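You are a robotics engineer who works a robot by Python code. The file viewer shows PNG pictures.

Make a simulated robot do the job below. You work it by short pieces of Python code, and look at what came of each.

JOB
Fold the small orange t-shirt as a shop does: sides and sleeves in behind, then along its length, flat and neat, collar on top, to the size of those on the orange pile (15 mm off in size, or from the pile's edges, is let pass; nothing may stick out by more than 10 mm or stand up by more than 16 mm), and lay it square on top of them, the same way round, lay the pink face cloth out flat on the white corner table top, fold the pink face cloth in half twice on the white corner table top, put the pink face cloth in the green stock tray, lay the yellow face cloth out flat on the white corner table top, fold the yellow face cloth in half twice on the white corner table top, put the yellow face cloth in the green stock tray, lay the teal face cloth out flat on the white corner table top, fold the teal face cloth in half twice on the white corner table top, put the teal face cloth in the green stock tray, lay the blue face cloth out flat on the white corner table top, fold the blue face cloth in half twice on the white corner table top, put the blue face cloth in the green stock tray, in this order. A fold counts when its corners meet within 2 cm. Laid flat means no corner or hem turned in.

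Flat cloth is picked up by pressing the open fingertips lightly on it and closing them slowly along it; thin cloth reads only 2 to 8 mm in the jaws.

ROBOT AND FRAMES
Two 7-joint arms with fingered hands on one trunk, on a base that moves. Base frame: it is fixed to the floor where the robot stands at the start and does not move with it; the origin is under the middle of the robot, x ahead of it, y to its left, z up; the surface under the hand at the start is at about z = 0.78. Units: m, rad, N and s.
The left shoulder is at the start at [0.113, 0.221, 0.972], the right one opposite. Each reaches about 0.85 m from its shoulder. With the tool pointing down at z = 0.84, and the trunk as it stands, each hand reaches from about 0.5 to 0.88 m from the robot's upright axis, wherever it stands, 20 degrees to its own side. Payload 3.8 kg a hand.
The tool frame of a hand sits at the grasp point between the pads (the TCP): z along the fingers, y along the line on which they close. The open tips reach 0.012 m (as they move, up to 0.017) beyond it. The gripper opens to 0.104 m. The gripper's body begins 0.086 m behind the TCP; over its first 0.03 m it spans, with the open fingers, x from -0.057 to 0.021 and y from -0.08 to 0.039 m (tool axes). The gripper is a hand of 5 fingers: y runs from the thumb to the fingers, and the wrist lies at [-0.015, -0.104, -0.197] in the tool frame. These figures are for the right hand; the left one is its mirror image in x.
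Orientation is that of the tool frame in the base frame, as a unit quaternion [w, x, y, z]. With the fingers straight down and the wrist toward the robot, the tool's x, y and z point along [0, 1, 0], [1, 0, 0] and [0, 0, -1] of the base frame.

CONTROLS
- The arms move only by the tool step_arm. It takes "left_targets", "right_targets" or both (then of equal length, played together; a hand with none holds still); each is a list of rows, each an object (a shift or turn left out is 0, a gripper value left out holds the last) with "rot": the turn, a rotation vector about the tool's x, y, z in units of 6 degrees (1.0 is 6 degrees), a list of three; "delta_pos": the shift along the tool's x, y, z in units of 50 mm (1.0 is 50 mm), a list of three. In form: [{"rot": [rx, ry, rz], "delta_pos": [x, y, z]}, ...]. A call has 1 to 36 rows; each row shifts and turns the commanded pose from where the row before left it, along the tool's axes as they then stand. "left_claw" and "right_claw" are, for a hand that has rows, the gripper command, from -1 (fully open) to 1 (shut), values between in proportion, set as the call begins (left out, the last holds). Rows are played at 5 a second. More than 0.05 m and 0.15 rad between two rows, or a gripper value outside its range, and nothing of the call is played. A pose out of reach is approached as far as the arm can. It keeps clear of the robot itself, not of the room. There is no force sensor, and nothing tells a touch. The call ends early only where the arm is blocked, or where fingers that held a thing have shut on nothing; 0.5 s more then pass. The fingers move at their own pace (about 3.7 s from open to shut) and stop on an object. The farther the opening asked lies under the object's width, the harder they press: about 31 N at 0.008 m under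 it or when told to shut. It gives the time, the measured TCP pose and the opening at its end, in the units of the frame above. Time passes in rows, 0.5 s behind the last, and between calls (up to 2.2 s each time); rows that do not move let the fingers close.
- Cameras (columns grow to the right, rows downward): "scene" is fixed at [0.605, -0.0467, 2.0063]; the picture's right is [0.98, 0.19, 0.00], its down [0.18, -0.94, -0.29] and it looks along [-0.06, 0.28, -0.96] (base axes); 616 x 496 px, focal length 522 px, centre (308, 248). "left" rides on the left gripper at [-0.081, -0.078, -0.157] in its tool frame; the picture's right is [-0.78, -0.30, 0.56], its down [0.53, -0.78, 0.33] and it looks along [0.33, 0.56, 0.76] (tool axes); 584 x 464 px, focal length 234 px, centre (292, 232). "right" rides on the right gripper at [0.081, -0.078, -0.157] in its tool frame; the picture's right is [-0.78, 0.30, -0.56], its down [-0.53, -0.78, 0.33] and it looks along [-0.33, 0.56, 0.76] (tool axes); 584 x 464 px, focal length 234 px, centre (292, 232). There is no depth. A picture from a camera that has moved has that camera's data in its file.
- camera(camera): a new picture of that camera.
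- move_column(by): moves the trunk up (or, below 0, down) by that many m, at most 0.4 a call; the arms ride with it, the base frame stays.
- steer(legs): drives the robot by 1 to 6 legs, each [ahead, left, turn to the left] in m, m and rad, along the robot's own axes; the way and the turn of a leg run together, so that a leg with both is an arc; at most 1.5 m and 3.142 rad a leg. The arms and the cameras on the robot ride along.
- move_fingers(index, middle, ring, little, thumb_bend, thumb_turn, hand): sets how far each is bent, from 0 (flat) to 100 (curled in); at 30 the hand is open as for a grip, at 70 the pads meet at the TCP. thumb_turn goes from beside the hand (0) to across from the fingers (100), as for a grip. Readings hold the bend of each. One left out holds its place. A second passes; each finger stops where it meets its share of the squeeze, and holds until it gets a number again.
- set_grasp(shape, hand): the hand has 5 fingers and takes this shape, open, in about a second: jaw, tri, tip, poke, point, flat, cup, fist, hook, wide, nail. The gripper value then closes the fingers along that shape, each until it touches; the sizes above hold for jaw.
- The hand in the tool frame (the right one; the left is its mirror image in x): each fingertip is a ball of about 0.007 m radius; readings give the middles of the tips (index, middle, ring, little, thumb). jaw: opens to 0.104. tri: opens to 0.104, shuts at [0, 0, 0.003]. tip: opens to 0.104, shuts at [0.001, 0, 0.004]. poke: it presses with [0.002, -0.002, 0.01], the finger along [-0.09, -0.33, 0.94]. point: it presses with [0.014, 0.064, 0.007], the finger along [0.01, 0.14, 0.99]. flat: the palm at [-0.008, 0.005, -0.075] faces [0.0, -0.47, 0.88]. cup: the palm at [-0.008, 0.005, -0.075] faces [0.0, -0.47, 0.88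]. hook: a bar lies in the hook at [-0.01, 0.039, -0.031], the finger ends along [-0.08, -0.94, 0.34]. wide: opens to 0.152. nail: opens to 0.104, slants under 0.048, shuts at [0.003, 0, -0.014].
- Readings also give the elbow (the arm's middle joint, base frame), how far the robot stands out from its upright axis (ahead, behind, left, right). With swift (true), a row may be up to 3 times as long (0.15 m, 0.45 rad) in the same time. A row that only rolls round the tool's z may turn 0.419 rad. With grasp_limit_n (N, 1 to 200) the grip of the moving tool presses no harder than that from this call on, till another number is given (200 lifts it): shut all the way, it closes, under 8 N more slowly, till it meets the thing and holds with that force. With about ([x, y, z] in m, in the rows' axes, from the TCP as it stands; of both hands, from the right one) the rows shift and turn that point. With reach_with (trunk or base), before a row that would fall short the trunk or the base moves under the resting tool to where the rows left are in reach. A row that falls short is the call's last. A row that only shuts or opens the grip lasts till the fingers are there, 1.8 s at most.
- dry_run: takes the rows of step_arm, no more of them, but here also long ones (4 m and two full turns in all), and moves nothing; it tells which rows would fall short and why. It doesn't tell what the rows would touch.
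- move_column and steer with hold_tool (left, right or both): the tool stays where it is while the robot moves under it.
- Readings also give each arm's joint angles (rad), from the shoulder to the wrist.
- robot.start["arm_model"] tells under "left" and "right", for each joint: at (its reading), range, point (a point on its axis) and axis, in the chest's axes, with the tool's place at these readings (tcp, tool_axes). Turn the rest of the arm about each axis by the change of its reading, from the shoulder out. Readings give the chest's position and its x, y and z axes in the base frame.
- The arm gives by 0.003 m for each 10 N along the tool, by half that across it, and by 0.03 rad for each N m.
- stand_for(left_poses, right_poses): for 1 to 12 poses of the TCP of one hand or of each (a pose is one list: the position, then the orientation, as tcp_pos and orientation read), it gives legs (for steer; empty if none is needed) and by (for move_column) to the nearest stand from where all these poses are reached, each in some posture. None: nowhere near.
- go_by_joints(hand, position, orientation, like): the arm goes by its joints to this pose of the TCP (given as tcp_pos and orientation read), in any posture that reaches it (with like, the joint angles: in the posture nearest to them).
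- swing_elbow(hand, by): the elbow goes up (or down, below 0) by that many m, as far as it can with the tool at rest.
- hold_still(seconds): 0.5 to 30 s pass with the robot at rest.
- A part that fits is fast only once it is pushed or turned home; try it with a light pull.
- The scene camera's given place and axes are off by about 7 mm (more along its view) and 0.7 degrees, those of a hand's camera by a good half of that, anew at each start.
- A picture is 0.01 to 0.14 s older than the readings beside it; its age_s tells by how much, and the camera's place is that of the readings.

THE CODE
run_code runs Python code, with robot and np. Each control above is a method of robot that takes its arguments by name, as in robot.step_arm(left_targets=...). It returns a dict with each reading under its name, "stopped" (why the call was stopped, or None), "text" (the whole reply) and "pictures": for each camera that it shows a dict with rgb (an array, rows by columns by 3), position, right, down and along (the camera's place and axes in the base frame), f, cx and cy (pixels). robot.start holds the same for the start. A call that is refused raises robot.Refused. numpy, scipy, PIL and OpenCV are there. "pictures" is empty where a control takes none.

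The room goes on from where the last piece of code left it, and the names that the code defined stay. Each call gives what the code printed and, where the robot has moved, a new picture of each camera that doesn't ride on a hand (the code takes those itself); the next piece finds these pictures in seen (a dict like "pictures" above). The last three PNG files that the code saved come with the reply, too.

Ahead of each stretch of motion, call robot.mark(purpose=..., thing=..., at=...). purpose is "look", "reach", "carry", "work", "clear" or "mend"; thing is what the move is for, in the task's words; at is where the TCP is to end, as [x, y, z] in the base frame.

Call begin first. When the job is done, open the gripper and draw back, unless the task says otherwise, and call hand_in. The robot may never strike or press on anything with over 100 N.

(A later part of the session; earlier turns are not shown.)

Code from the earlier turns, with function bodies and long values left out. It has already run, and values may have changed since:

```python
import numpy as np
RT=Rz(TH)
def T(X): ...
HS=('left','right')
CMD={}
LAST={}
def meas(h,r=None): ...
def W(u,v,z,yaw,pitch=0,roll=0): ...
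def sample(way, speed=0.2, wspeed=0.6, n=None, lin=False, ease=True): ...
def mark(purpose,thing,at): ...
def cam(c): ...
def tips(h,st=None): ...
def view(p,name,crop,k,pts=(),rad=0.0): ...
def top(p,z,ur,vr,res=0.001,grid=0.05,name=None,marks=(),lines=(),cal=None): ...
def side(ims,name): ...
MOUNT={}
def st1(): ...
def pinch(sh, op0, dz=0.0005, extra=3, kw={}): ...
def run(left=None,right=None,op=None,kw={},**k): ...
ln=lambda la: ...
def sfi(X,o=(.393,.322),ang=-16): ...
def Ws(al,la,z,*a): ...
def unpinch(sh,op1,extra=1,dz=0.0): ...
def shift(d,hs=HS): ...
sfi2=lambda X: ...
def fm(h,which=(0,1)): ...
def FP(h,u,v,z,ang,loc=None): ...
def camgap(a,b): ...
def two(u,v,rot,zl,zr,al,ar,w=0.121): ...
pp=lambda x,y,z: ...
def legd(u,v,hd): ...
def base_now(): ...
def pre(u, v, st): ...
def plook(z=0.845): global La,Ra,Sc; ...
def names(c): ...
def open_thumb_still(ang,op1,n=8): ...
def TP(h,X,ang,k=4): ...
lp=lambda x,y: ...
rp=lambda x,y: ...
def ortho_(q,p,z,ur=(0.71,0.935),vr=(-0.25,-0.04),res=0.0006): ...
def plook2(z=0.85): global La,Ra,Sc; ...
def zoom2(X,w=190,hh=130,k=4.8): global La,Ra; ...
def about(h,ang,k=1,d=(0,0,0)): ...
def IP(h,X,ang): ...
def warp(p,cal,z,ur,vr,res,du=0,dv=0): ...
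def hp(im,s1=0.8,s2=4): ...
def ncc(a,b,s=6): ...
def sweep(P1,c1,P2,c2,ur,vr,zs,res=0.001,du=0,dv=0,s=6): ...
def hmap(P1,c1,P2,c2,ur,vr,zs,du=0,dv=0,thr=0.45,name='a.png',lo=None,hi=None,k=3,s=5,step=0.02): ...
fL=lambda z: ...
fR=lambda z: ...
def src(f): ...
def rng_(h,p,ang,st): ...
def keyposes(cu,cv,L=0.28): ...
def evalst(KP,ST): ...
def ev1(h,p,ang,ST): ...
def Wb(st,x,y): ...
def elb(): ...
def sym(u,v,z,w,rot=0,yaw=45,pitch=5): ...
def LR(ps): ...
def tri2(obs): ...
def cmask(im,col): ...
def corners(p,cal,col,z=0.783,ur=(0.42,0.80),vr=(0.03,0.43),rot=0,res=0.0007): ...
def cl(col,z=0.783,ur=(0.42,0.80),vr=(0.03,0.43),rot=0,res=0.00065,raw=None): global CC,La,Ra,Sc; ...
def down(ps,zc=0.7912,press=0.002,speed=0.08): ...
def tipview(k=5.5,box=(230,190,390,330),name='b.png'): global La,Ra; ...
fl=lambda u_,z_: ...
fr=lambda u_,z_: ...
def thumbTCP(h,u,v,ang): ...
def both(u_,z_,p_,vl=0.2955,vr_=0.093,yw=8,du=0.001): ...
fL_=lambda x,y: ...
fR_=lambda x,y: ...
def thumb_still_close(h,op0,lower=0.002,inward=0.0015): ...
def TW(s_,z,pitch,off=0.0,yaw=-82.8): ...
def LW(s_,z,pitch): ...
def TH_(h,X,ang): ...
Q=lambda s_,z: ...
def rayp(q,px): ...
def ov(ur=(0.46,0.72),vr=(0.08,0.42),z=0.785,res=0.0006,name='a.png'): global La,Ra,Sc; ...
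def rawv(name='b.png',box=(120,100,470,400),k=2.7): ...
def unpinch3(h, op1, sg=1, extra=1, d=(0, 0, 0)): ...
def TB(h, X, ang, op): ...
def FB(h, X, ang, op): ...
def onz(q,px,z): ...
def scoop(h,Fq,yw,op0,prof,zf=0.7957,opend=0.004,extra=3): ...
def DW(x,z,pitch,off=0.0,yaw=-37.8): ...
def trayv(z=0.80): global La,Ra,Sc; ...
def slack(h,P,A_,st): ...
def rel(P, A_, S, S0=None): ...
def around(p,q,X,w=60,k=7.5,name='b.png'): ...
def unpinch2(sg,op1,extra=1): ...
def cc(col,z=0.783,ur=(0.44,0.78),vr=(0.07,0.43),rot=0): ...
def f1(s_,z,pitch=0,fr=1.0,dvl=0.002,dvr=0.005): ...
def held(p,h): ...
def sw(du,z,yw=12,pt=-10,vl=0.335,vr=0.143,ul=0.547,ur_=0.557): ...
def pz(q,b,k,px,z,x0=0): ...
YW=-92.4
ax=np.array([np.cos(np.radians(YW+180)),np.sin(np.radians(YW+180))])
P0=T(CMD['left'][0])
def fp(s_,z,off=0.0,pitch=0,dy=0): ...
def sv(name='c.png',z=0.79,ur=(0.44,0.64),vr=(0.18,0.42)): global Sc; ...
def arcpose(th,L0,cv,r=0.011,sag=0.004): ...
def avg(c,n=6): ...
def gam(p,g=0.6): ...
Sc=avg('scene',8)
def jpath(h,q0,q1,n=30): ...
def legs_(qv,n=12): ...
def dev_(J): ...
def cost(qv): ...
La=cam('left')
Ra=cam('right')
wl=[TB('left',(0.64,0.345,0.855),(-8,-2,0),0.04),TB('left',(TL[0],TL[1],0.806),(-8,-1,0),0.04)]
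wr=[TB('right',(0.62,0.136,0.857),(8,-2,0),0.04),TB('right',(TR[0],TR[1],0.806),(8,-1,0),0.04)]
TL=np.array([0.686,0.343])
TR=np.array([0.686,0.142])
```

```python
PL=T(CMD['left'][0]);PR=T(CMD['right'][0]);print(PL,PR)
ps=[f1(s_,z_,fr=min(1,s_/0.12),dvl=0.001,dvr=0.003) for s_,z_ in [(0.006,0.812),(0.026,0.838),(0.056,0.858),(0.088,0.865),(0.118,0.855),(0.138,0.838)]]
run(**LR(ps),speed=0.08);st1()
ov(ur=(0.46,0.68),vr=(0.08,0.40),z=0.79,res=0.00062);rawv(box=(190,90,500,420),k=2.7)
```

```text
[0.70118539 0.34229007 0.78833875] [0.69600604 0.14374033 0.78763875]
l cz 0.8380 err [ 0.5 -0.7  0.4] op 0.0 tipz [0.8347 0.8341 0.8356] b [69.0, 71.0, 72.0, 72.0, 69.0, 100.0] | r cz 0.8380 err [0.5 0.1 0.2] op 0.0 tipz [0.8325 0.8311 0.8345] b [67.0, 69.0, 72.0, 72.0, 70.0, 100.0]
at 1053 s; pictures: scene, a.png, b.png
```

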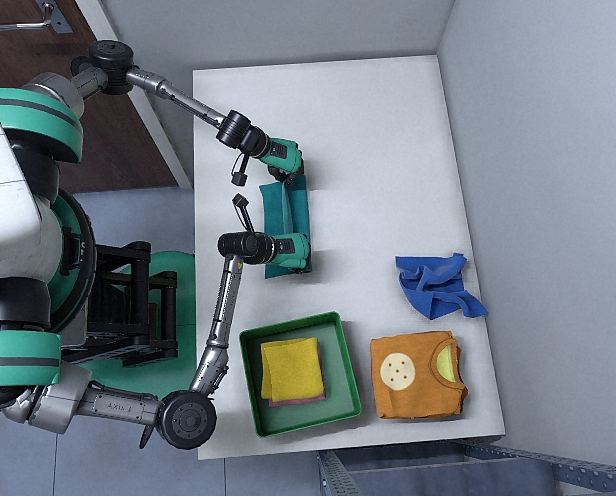

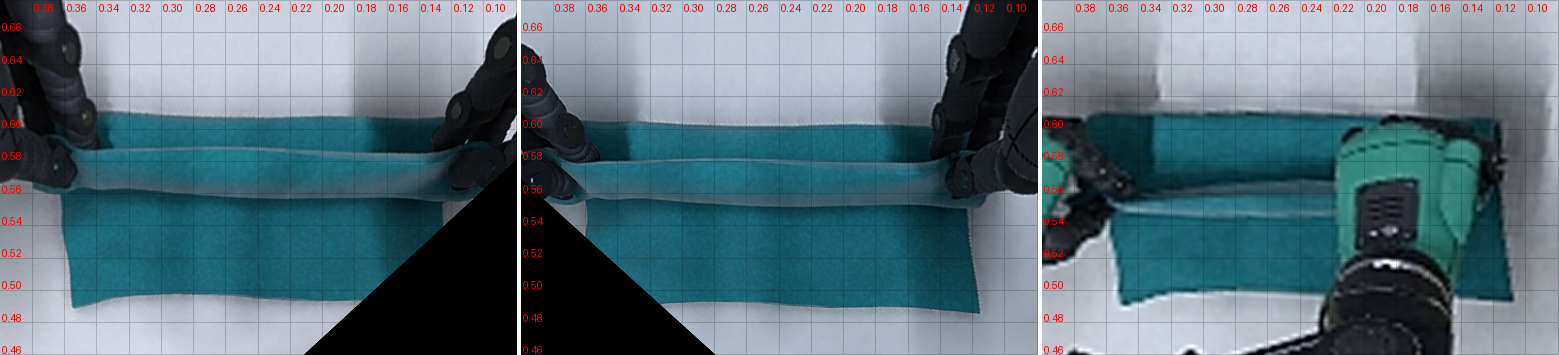

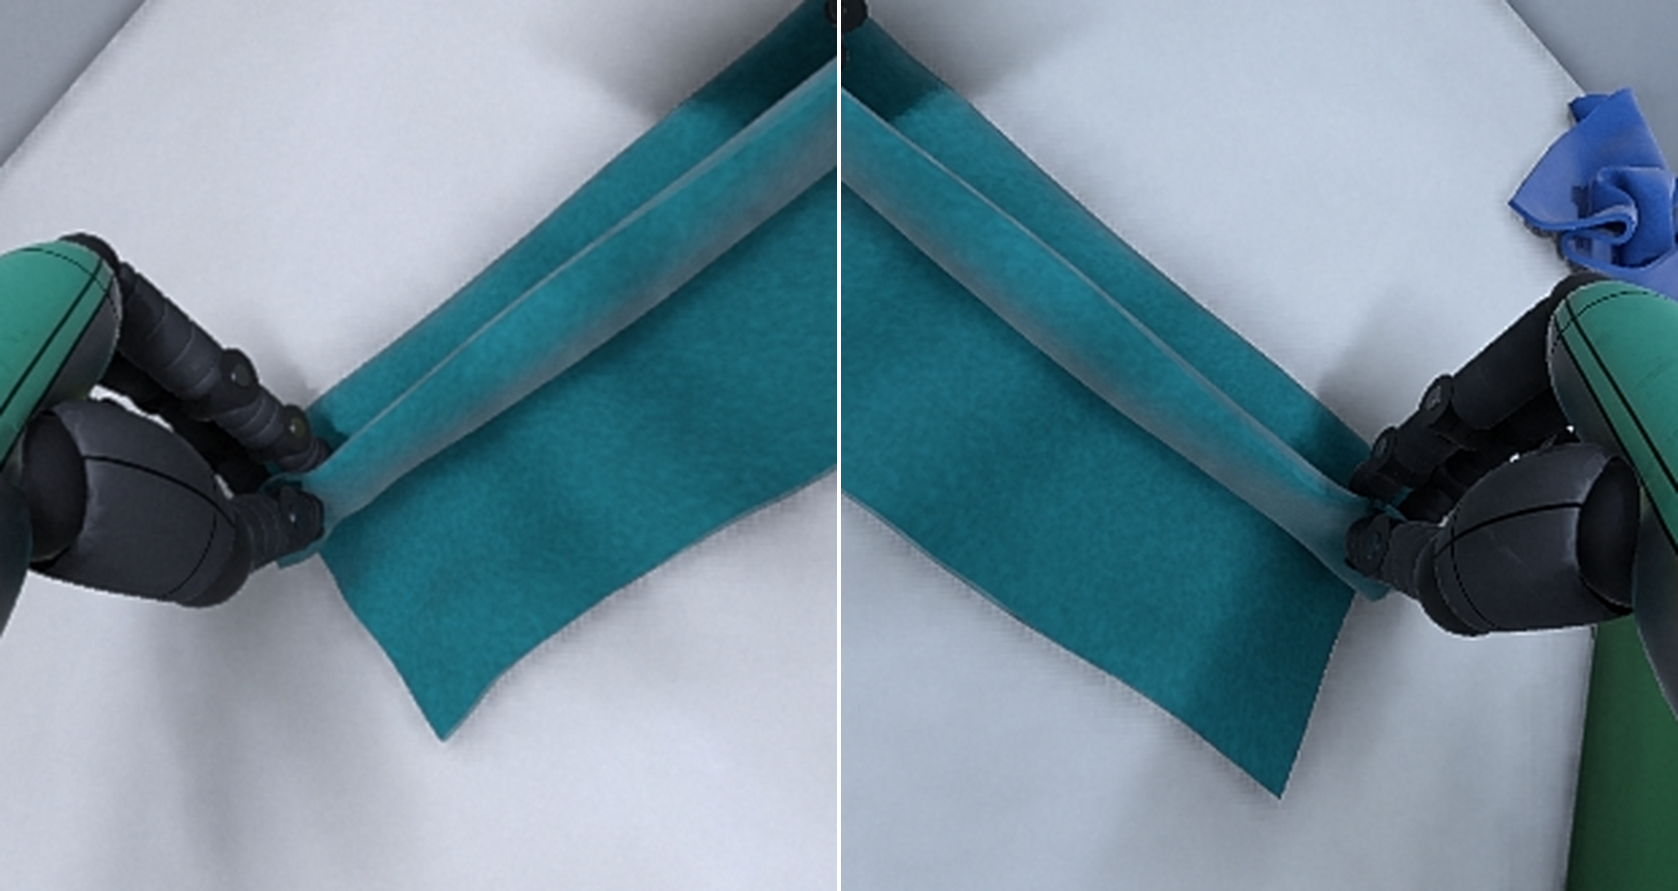

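```python
def f1b(sl_,sr_,z,pitch=0,dvl=0.001,dvr=0.003): return W(PL[0]-sl_,PL[1]+dvl,z,-8,pitch,0),W(PR[0]-sr_,PR[1]+dvr,z,8,pitch,0)
run(**LR([f1b(0.136,0.126,0.833,4)]),speed=0.03);st1()
def fold_meas(z=0.79):
    global Sc,La,Ra
    Sc=avg('scene',3);La=cam('left');Ra=cam('right')
    side([top(La,z,(0.47,0.64),(0.08,0.40),res=0.0004,grid=0.01,cal=MOUNT['left']),top(Ra,z,(0.47,0.64),(0.08,0.40),res=0.0004,grid=0.01,cal=MOUNT['right'])],'a.png')
    top(Sc,z,(0.47,0.64),(0.08,0.40),res=0.0003,grid=0.01,name='b.png')
fold_meas()
```

```text
l cz 0.8330 err [ 0.5 -0.6  0.5] op 0.0 tipz [0.83   0.8295 0.8301] b [69.0, 71.0, 72.0, 72.0, 69.0, 100.0] | r cz 0.8330 err [0.4 0.1 0.2] op 0.0 tipz [0.8279 0.8264 0.8288] b [66.0, 69.0, 72.0, 72.0, 70.0, 100.0]
at 1054 s; pictures: scene, a.png, b.png
```

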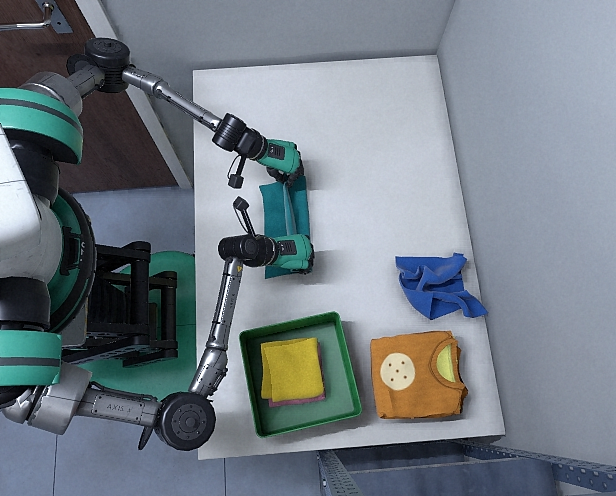

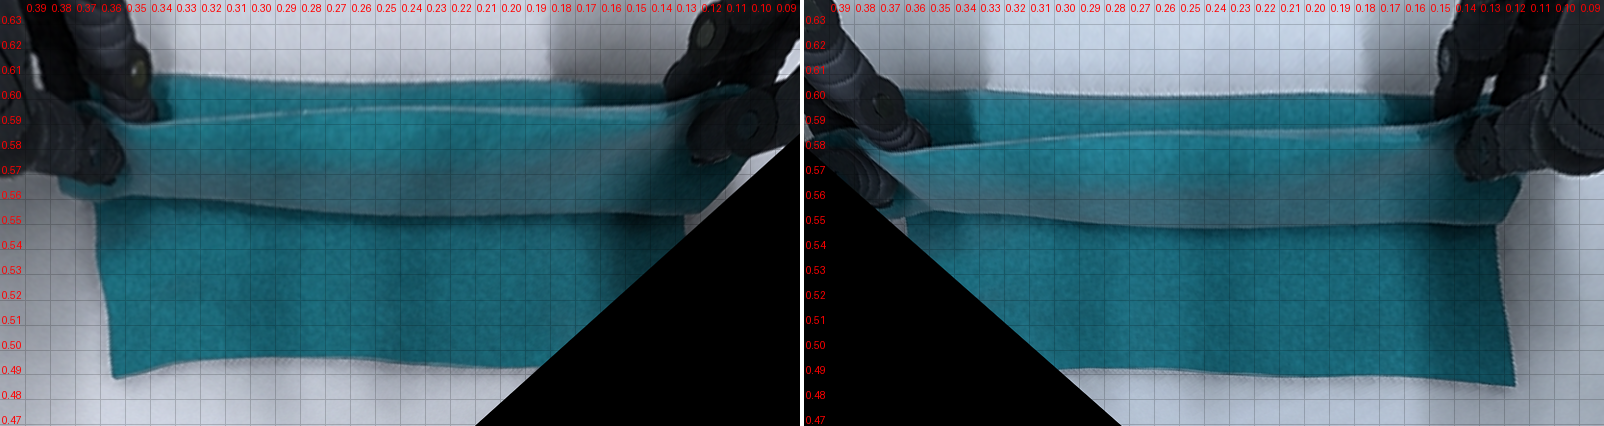

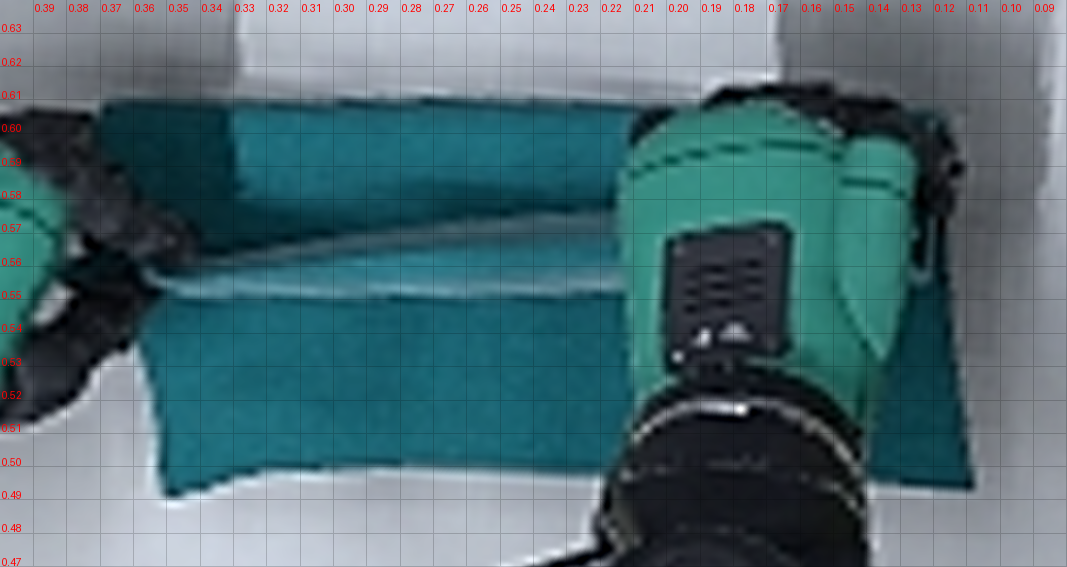

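```python
run(**LR([f1b(0.148,0.143,0.826,1),f1b(0.158,0.156,0.813,-2)]),speed=0.05);st1()
unpinch2({'left':1,'right':1},0.0406);st1();print(tips('left')@RT,tips('right')@RT)
fold_meas();rawv('c.png',box=(190,90,500,420),k=2.7)
```

```text
l cz 0.8130 err [ 0.6 -0.5  0.8] op 0.0 tipz [0.81   0.8094 0.8113] b [69.0, 71.0, 72.0, 72.0, 69.0, 100.0] | r cz 0.8130 err [0.3 0.6 0.7] op 0.0 tipz [0.8078 0.807  0.8104] b [67.0, 69.0, 72.0, 72.0, 70.0, 100.0]
l cz 0.8137 err [ 0.5 -0.5  0.2] op 0.0411 tipz [0.8091 0.8092 0.8123] b [54.0, 54.0, 54.0, 55.0, 55.0, 100.0] | r cz 0.8137 err [0.6 0.2 0.2] op 0.0409 tipz [0.81   0.809  0.8121] b [54.0, 54.0, 54.0, 55.0, 54.0, 100.0]
[[0.55139614 0.33521482 0.80914524]
 [0.55415343 0.35310479 0.8092241 ]
 [0.55694578 0.36907334 0.81269661]
 [0.5600189  0.38420159 0.82566202]
 [0.4973136  0.35000377 0.81227826]] [[0.54747066 0.15381928 0.80997224]
 [0.55086591 0.13662755 0.80898397]
 [0.5536306  0.12155394 0.8128171 ]
 [0.5574946  0.10580163 0.82491768]
 [0.49408278 0.14024378 0.81209819]]
at 1057 s; pictures: scene, a.png, b.png, c.png
```

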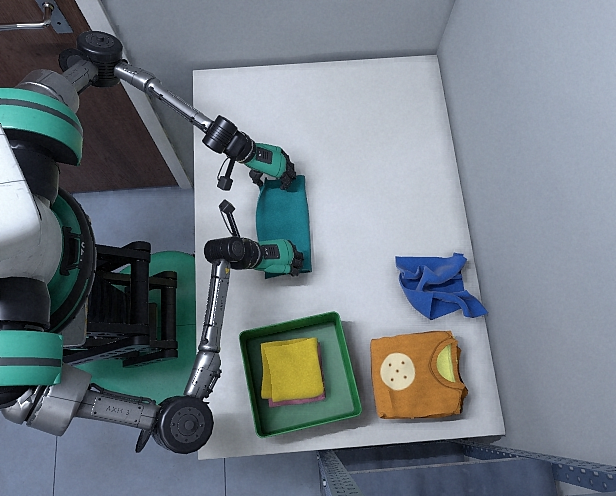

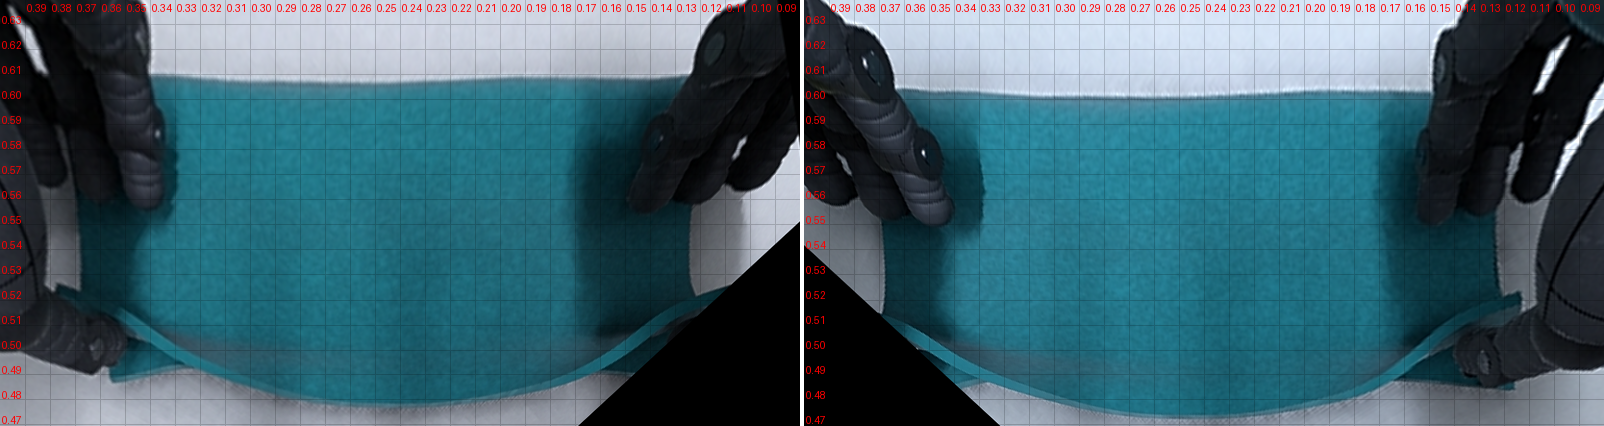

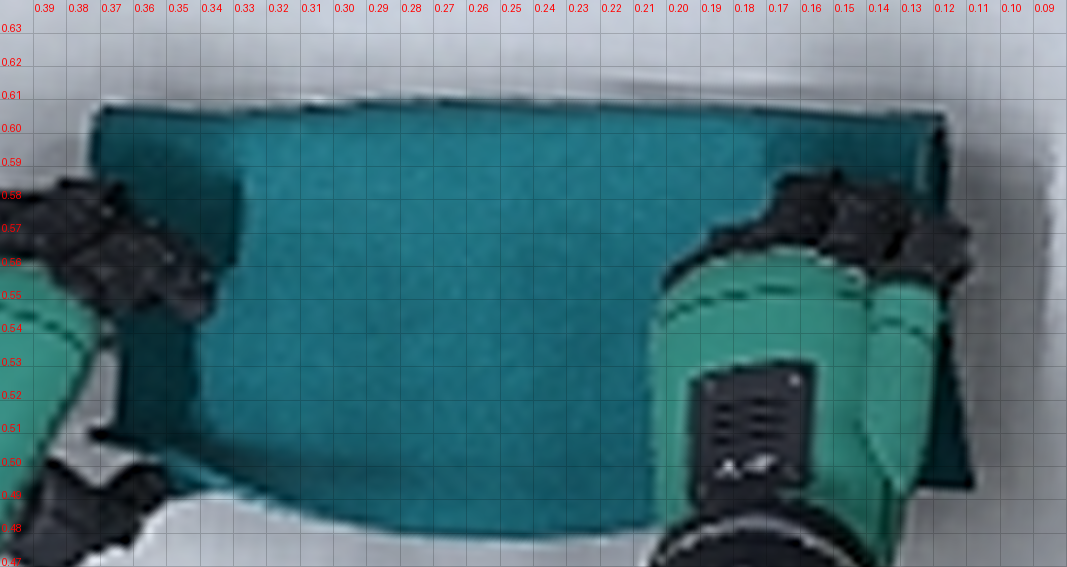

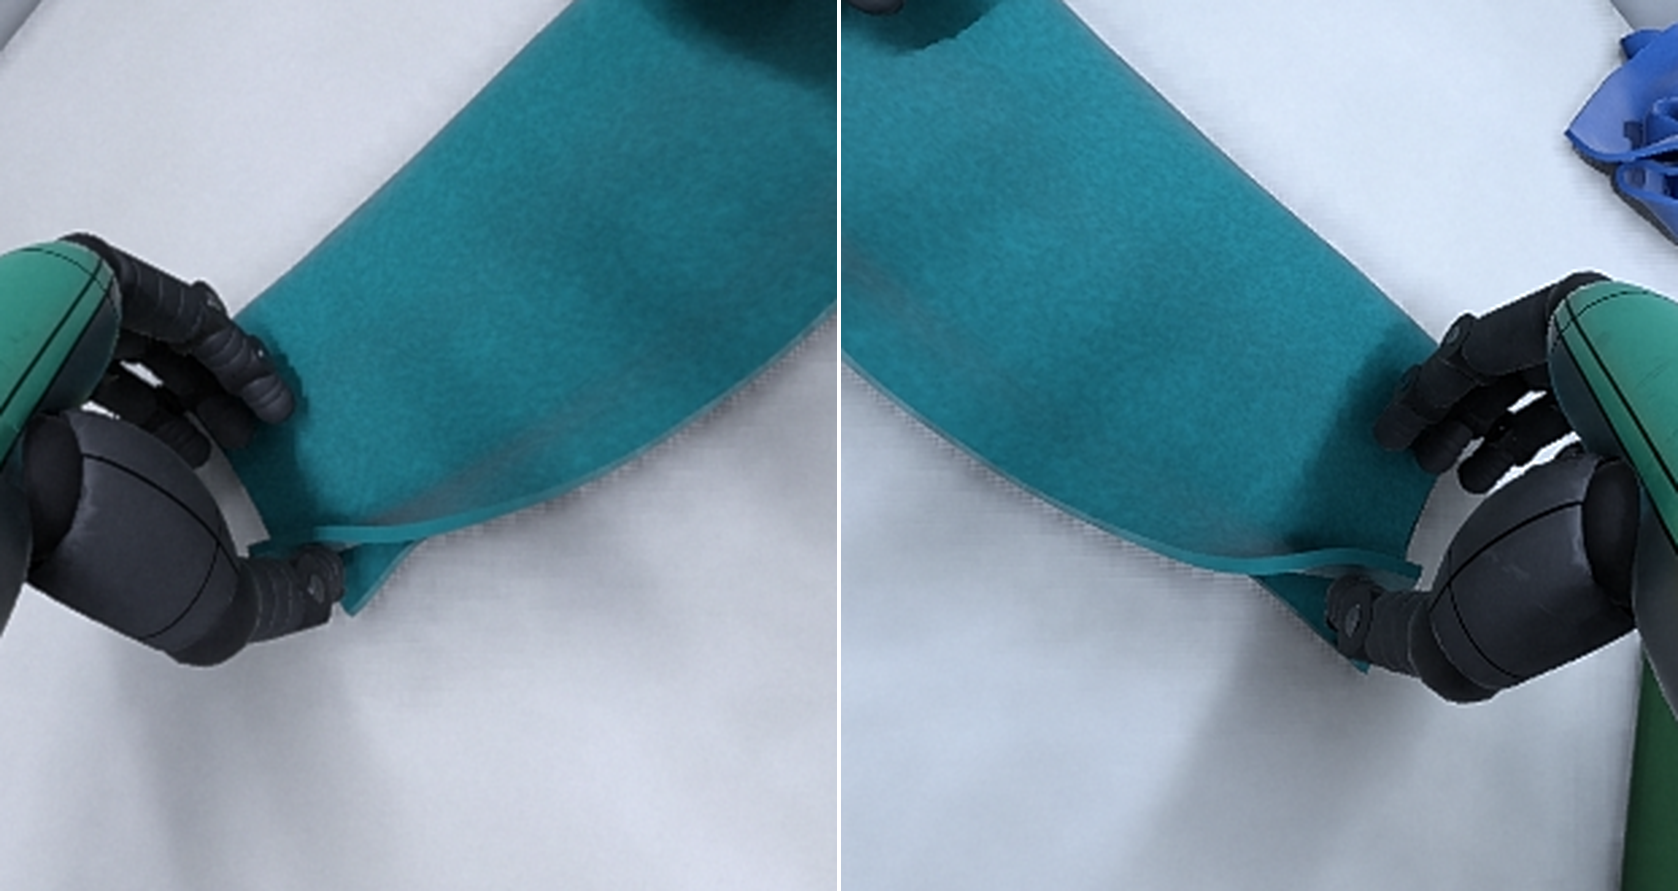

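```python
pl=T(CMD['left'][0]);pr=T(CMD['right'][0])
mark('clear','teal face cloth',W(pl[0]-0.03,pl[1],0.87,-10,-3,0))
run(left=[W(pl[0]-0.018,pl[1],0.815,-8,-3,0),W(pl[0]-0.033,pl[1],0.83,-9,-3,0),W(pl[0]-0.03,pl[1],0.865,-10,-3,0)],right=[W(pr[0]-0.018,pr[1],0.815,8,-3,0),W(pr[0]-0.033,pr[1],0.83,9,-3,0),W(pr[0]-0.03,pr[1],0.865,10,-3,0)],speed=0.07);st1();elb()
fold_meas(0.787);rawv('c.png',box=(190,90,500,420),k=2.7)
```

```text
l cz 0.8650 err [ 0.8 -0.6 -0.4] op 0.0411 tipz [0.8593 0.8594 0.8636] b [54.0, 54.0, 54.0, 55.0, 55.0, 100.0] | r cz 0.8650 err [ 0.7 -0.5  0.4] op 0.0409 tipz [0.8609 0.8599 0.8642] b [54.0, 54.0, 54.0, 55.0, 54.0, 100.0]
l elbow [0.16  0.596 1.059] r elbow [ 0.351 -0.213  1.051]
at 1059 s; pictures: scene, a.png, b.png, c.png
```

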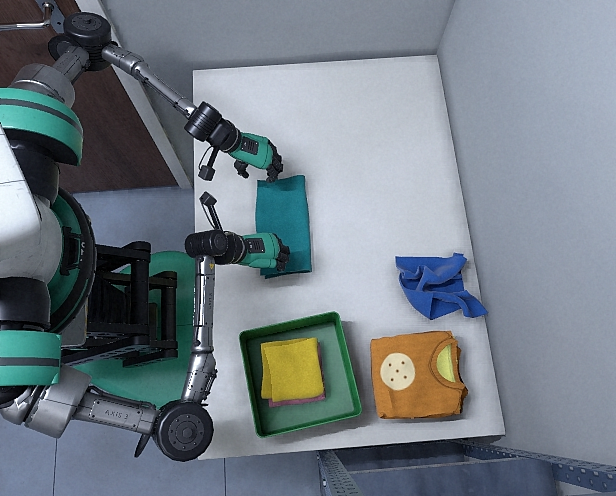

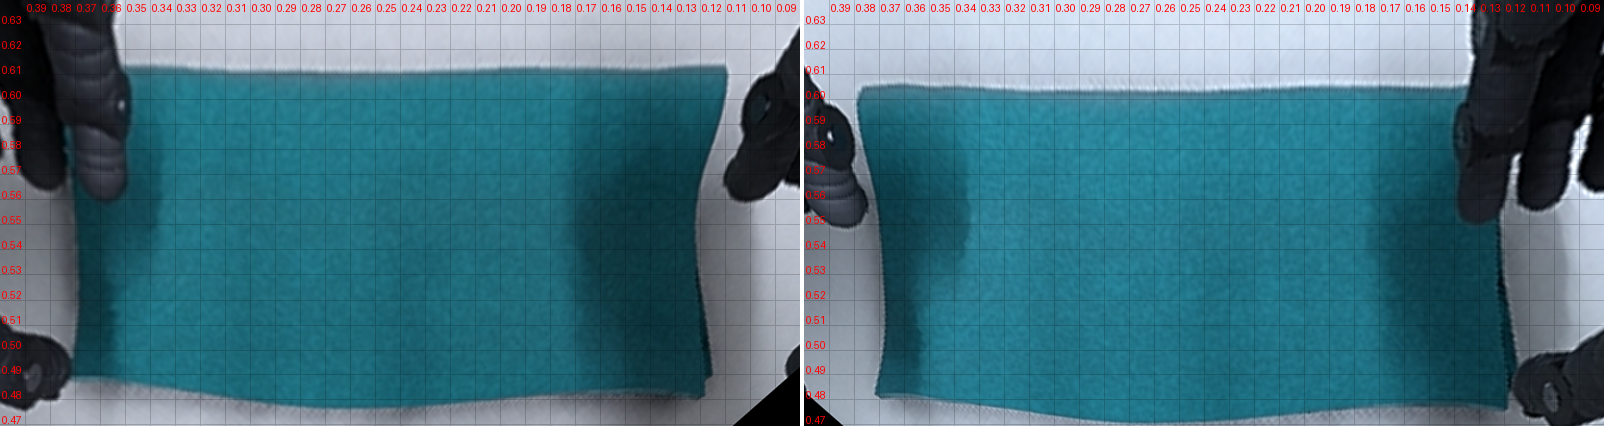

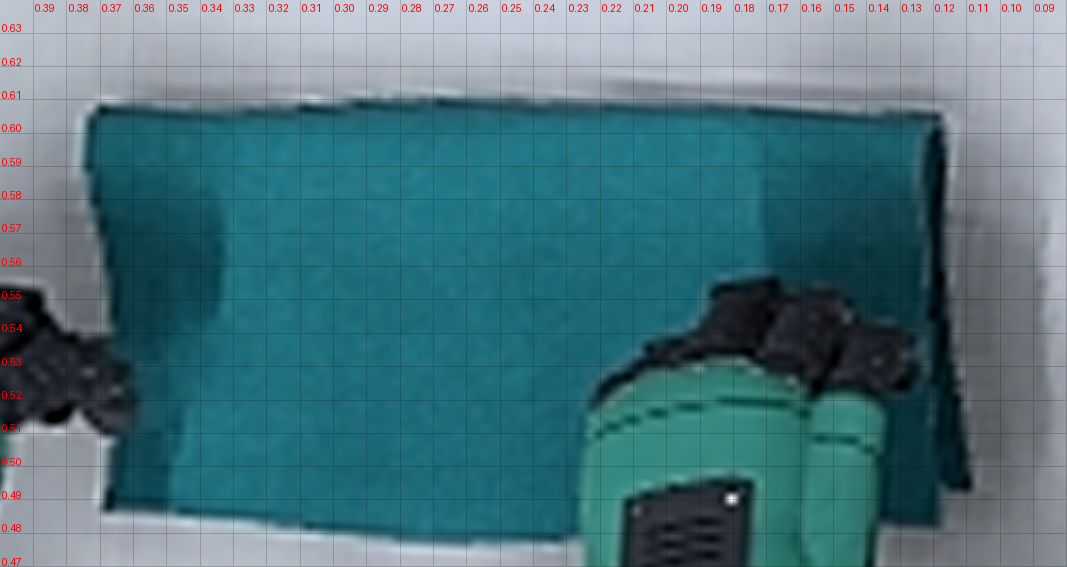

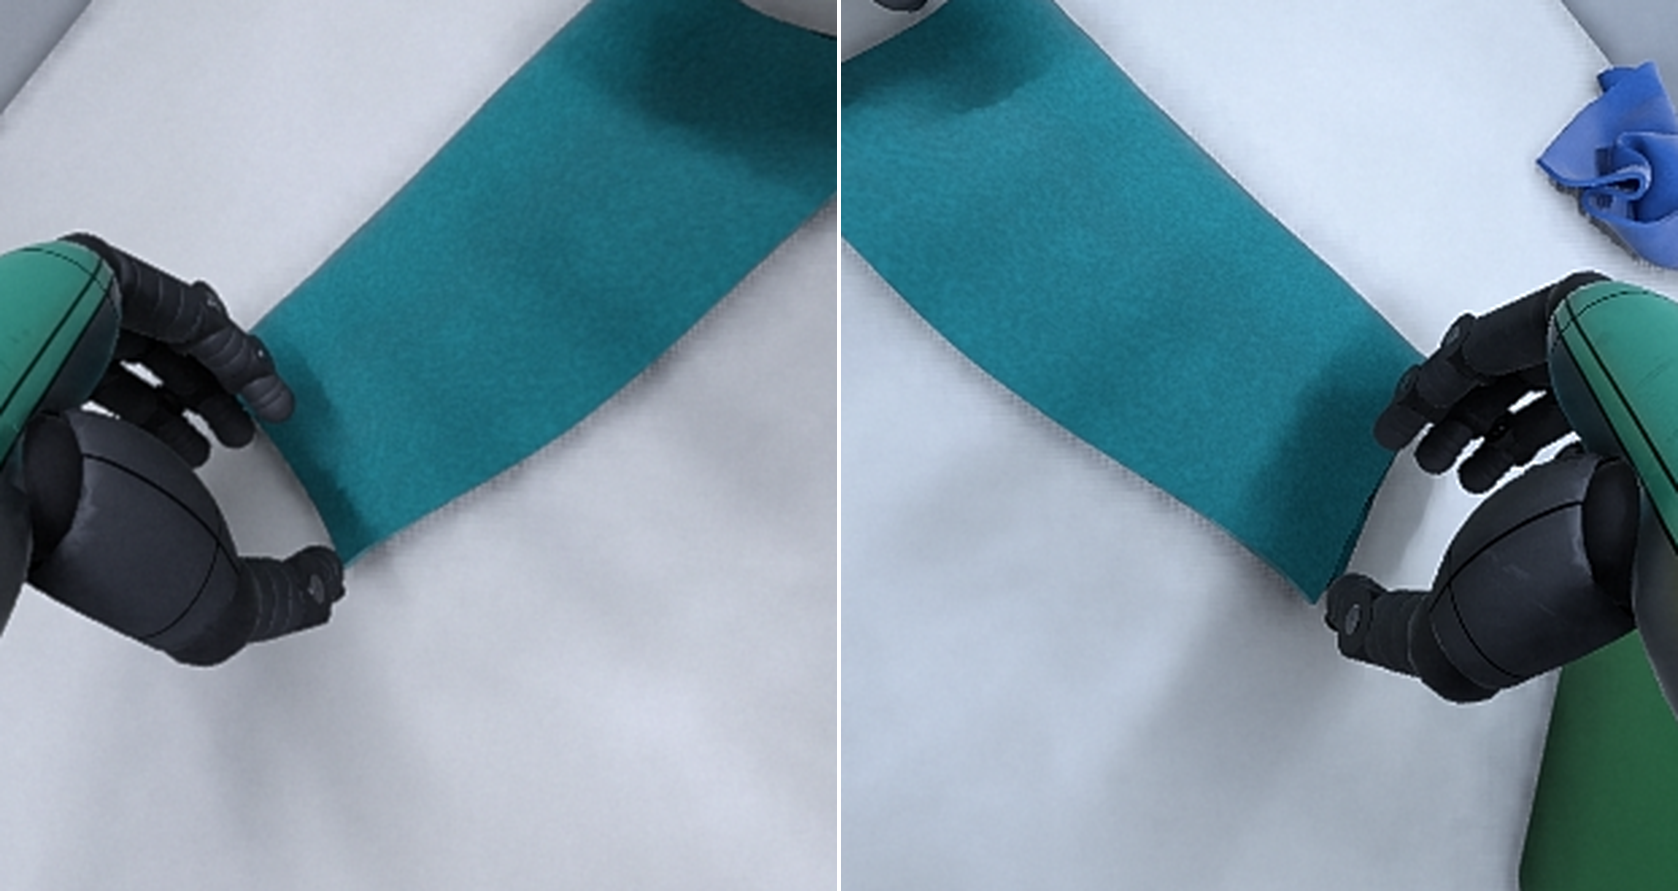

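```python
print(P0,ax,YW)
ERR={h:np.zeros(3) for h in HS}
wr=[W(0.49,0.10,0.905,22,0,0),W(0.49,0.01,0.95,46,5,0),W(0.49,-0.075,0.96,70,8,0)]
wl=[W(0.505,0.325,0.87,-27,-2,0),W(0.525,0.245,0.862,-60,-2,0),TB('left',(0.534,0.165,0.812),(-90,-2,0),0.0406)]
sq=sample({'left':wl,'right':wr},speed=0.14);print([round(float(camgap(a,b)),3) for a,b in zip(sq['left'],sq['right'])])
mark('reach','teal face cloth',TB('left',(0.534,0.165,0.7866),(-90,-2,0),0.0406))
run(left=wl,right=wr,speed=0.14);st1();elb();print(tips('left')@RT,LAST['right_joint angles'])
ov(ur=(0.46,0.63),vr=(0.08,0.26),z=0.785,res=0.00035);tipview(k=4,box=(220,150,440,350))
```

```text
[0.52582204 0.1459924  0.78914973] [0.04187565 0.99912283] -92.4
[0.078, 0.101, 0.131, 0.161, 0.19, 0.218, 0.244, 0.269, 0.294, 0.317, 0.339, 0.36, 0.374, 0.38]
l cz 0.8155 err [ 0.2 -0.9 -0.1] op 0.0411 tipz [0.8106 0.8107 0.8139] b [54.0, 54.0, 54.0, 55.0, 55.0, 100.0] | r cz 0.9600 err [ 0.9 -0.2 -0.2] op 0.0409 tipz [0.9606 0.9598 0.953 ] b [54.0, 54.0, 54.0, 55.0, 54.0, 100.0]
l elbow [0.299 0.446 0.988] r elbow [ 0.189 -0.391  1.139]
[[0.52772492 0.1087615  0.81055414]
 [0.54582398 0.10849097 0.81065733]
 [0.56201999 0.10791126 0.81415063]
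 [0.57740914 0.10690948 0.82713449]
 [0.5349296  0.16435458 0.81386349]] [1.237, 1.347, -1.164, 2.058, 1.934, -0.925, -0.682]
at 1062 s; pictures: scene, a.png, b.png
```

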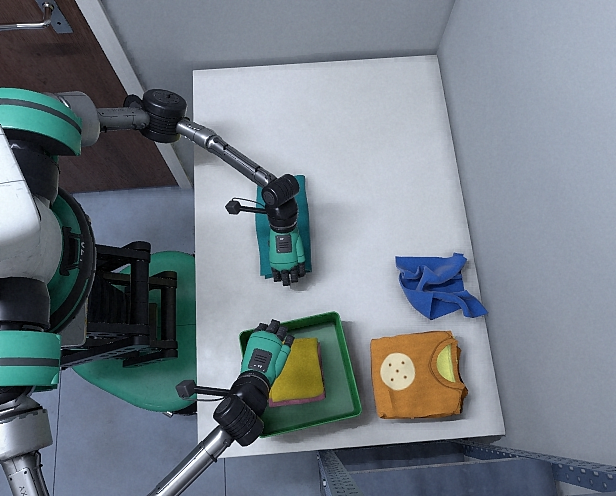

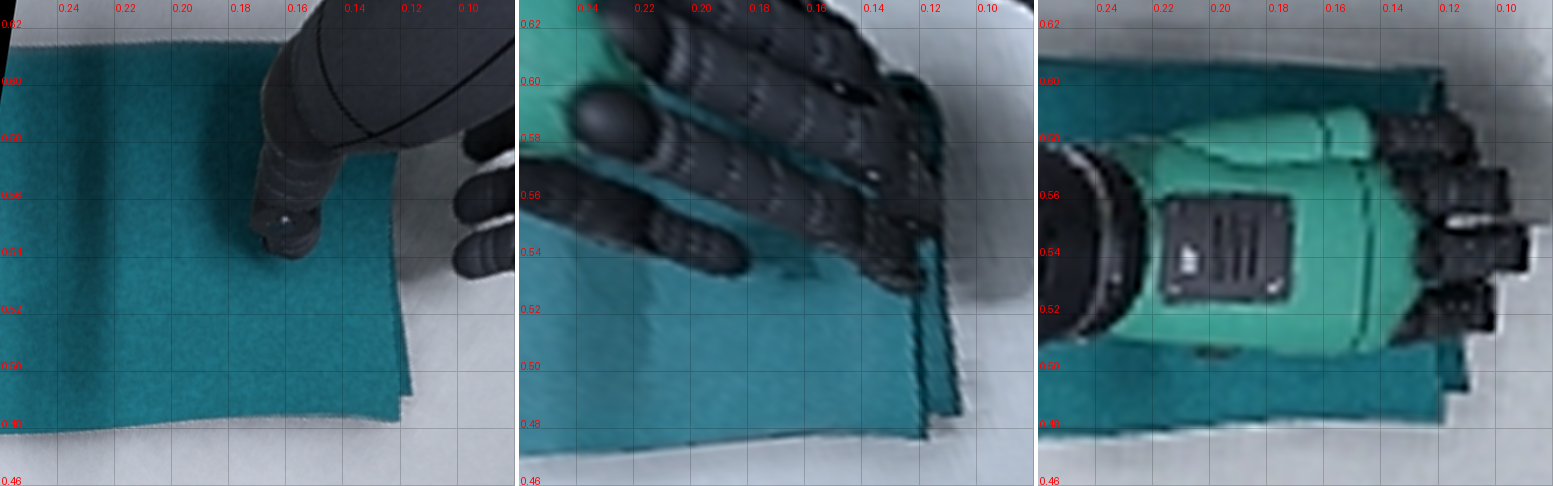

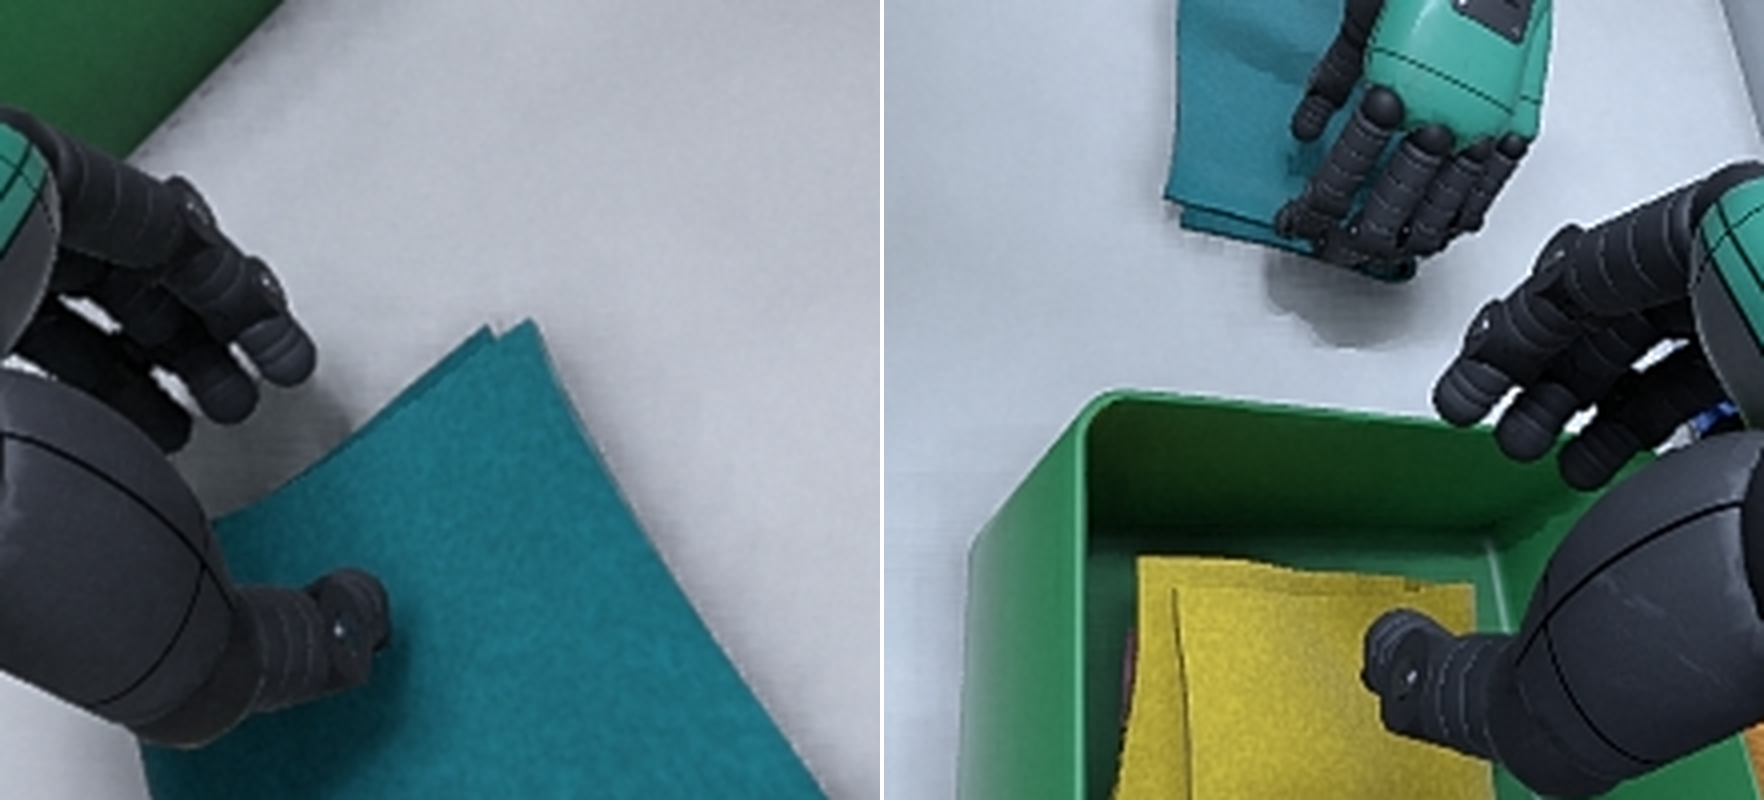

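```python
ERR={h:meas(h)[0]-CMD[h][0] for h in HS}
run(left=[TB('left',(0.530,0.166,0.798),(-90,-2,0),0.0406),TB('left',(0.530,0.166,0.7866),(-90,-2,0),0.0406)],speed=0.05);st1()
mark('work','teal face cloth',W(0.53,0.33,0.82,-94,0,0))
pinch({'left':-1},0.0406,dz=0);st1();print(tips('left')@RT)
La=cam('left');Ra=cam('right');side([view(gam(La,0.6),'b.png',(240,190,400,330),5.5),view(gam(Ra,0.6),'b.png',(200,150,310,246),8)],'b.png')
```

```text
l cz 0.7903 err [ 0.4 -0.9  1.1] op 0.0414 tipz [0.7866 0.7867 0.7893] b [54.0, 54.0, 54.0, 55.0, 55.0, 100.0] | r cz 0.9600 err [0.4 0.2 0. ] op 0.0409 tipz [0.9608 0.96   0.9532] b [54.0, 54.0, 54.0, 55.0, 54.0, 100.0]
l cz 0.7903 err [ 0.6 -1.2  2. ] op 0.0 tipz [0.7873 0.787  0.7895] b [68.0, 70.0, 72.0, 72.0, 67.0, 100.0] | r cz 0.9600 err [ 0.3 -0.  -0.2] op 0.0409 tipz [0.9606 0.9598 0.953 ] b [54.0, 54.0, 54.0, 55.0, 54.0, 100.0]
[[0.52323281 0.15045914 0.78725658]
 [0.54163587 0.1516401  0.78695223]
 [0.55792867 0.15739535 0.79311029]
 [0.57329274 0.15496696 0.80427491]
 [0.53056528 0.17228172 0.7894633 ]]
at 1066 s; pictures: scene, b.png
```

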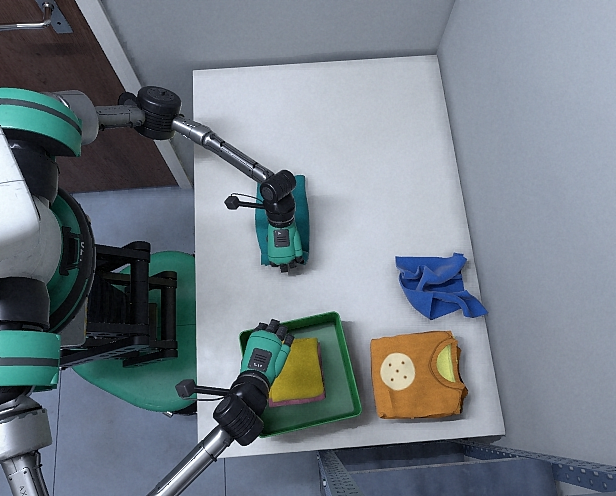

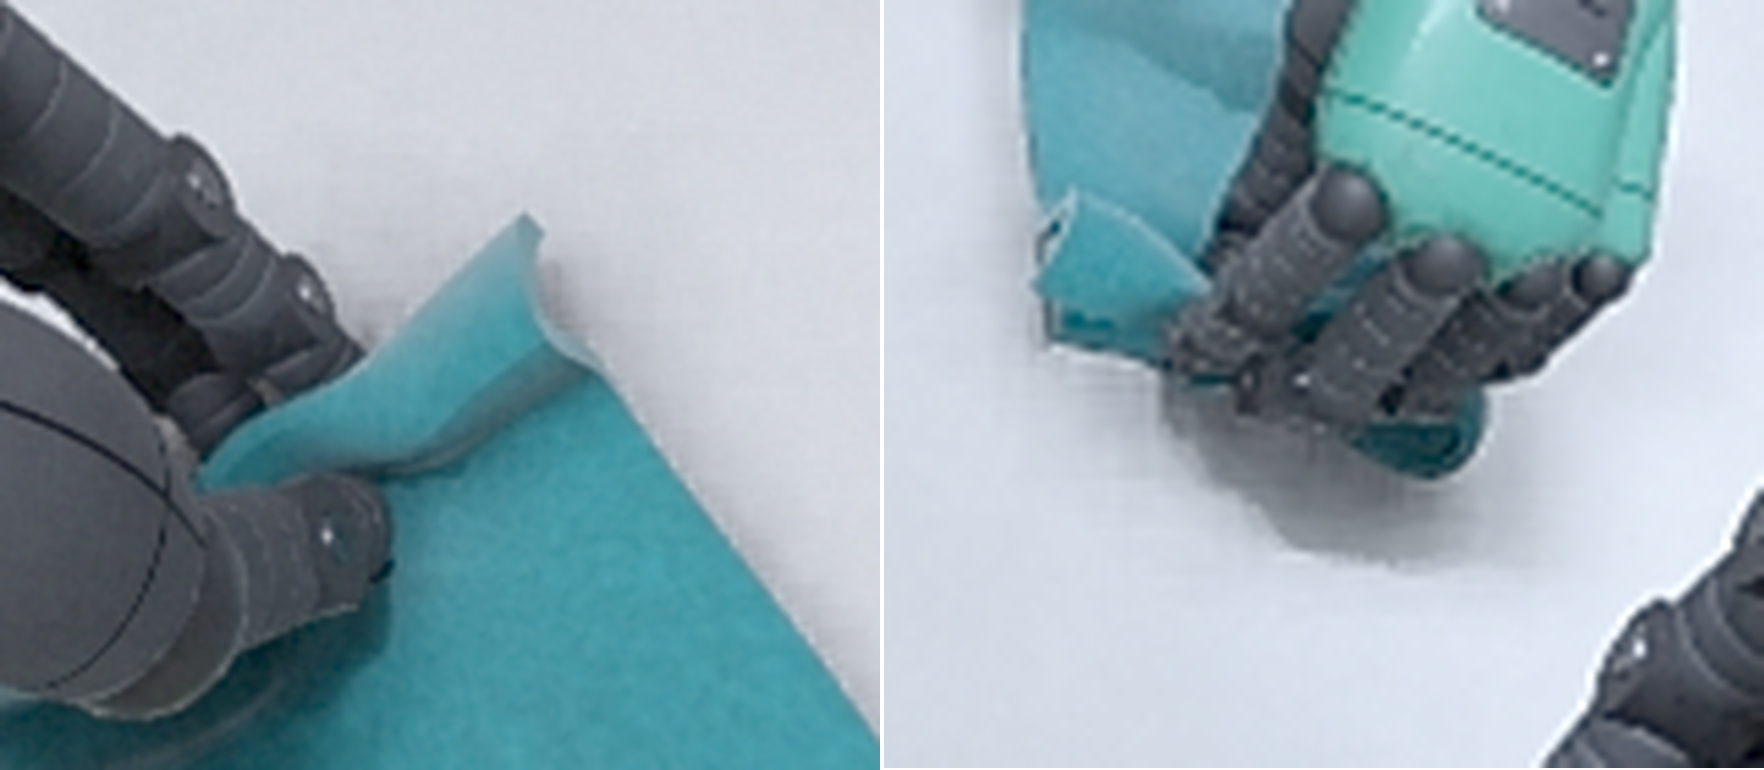

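```python
P0=T(CMD['left'][0]);YW=-90;ax=np.array([0.0,1.0]);print(P0)
way=[fp(0.006,0.812,0,-1,0),fp(0.026,0.841,0,0,0),fp(0.055,0.864,-0.001,0,-1),fp(0.088,0.872,-0.002,0,-2),fp(0.120,0.863,-0.003,0,-3)]
print(T(way[-1][0]))
run(left=way,speed=0.07);st1()
def fm2(z=0.795):
    global Sc,La,Ra
    Sc=avg('scene',3);La=avg('left',2);Ra=avg('right',2)
    side([top(gam(La,0.7),z,(0.46,0.63),(0.20,0.40),res=0.00036,grid=0.01,cal=MOUNT['left']),top(gam(Ra,0.7),z,(0.46,0.63),(0.20,0.40),res=0.00036,grid=0.01,cal=MOUNT['right']),top(gam(Sc,0.7),z,(0.46,0.63),(0.20,0.40),res=0.00036,grid=0.01)],'a.png')
    side([view(gam(La,0.6),'b.png',(230,150,450,400),3.6),view(gam(Ra,0.6),'b.png',(200,85,320,195),8)],'b.png')
fm2()
```

```text
[0.52977588 0.15773187 0.79025411]
[0.53277588 0.27773187 0.863     ]
l cz 0.8630 err [0.6 0.  0.5] op 0.0 tipz [0.8587 0.8588 0.8607] b [69.0, 71.0, 72.0, 72.0, 67.0, 100.0] | r cz 0.9600 err [ 0.7  0.3 -0.2] op 0.0409 tipz [0.9606 0.9598 0.953 ] b [54.0, 54.0, 54.0, 55.0, 54.0, 100.0]
at 1069 s; pictures: scene, a.png, b.png
```

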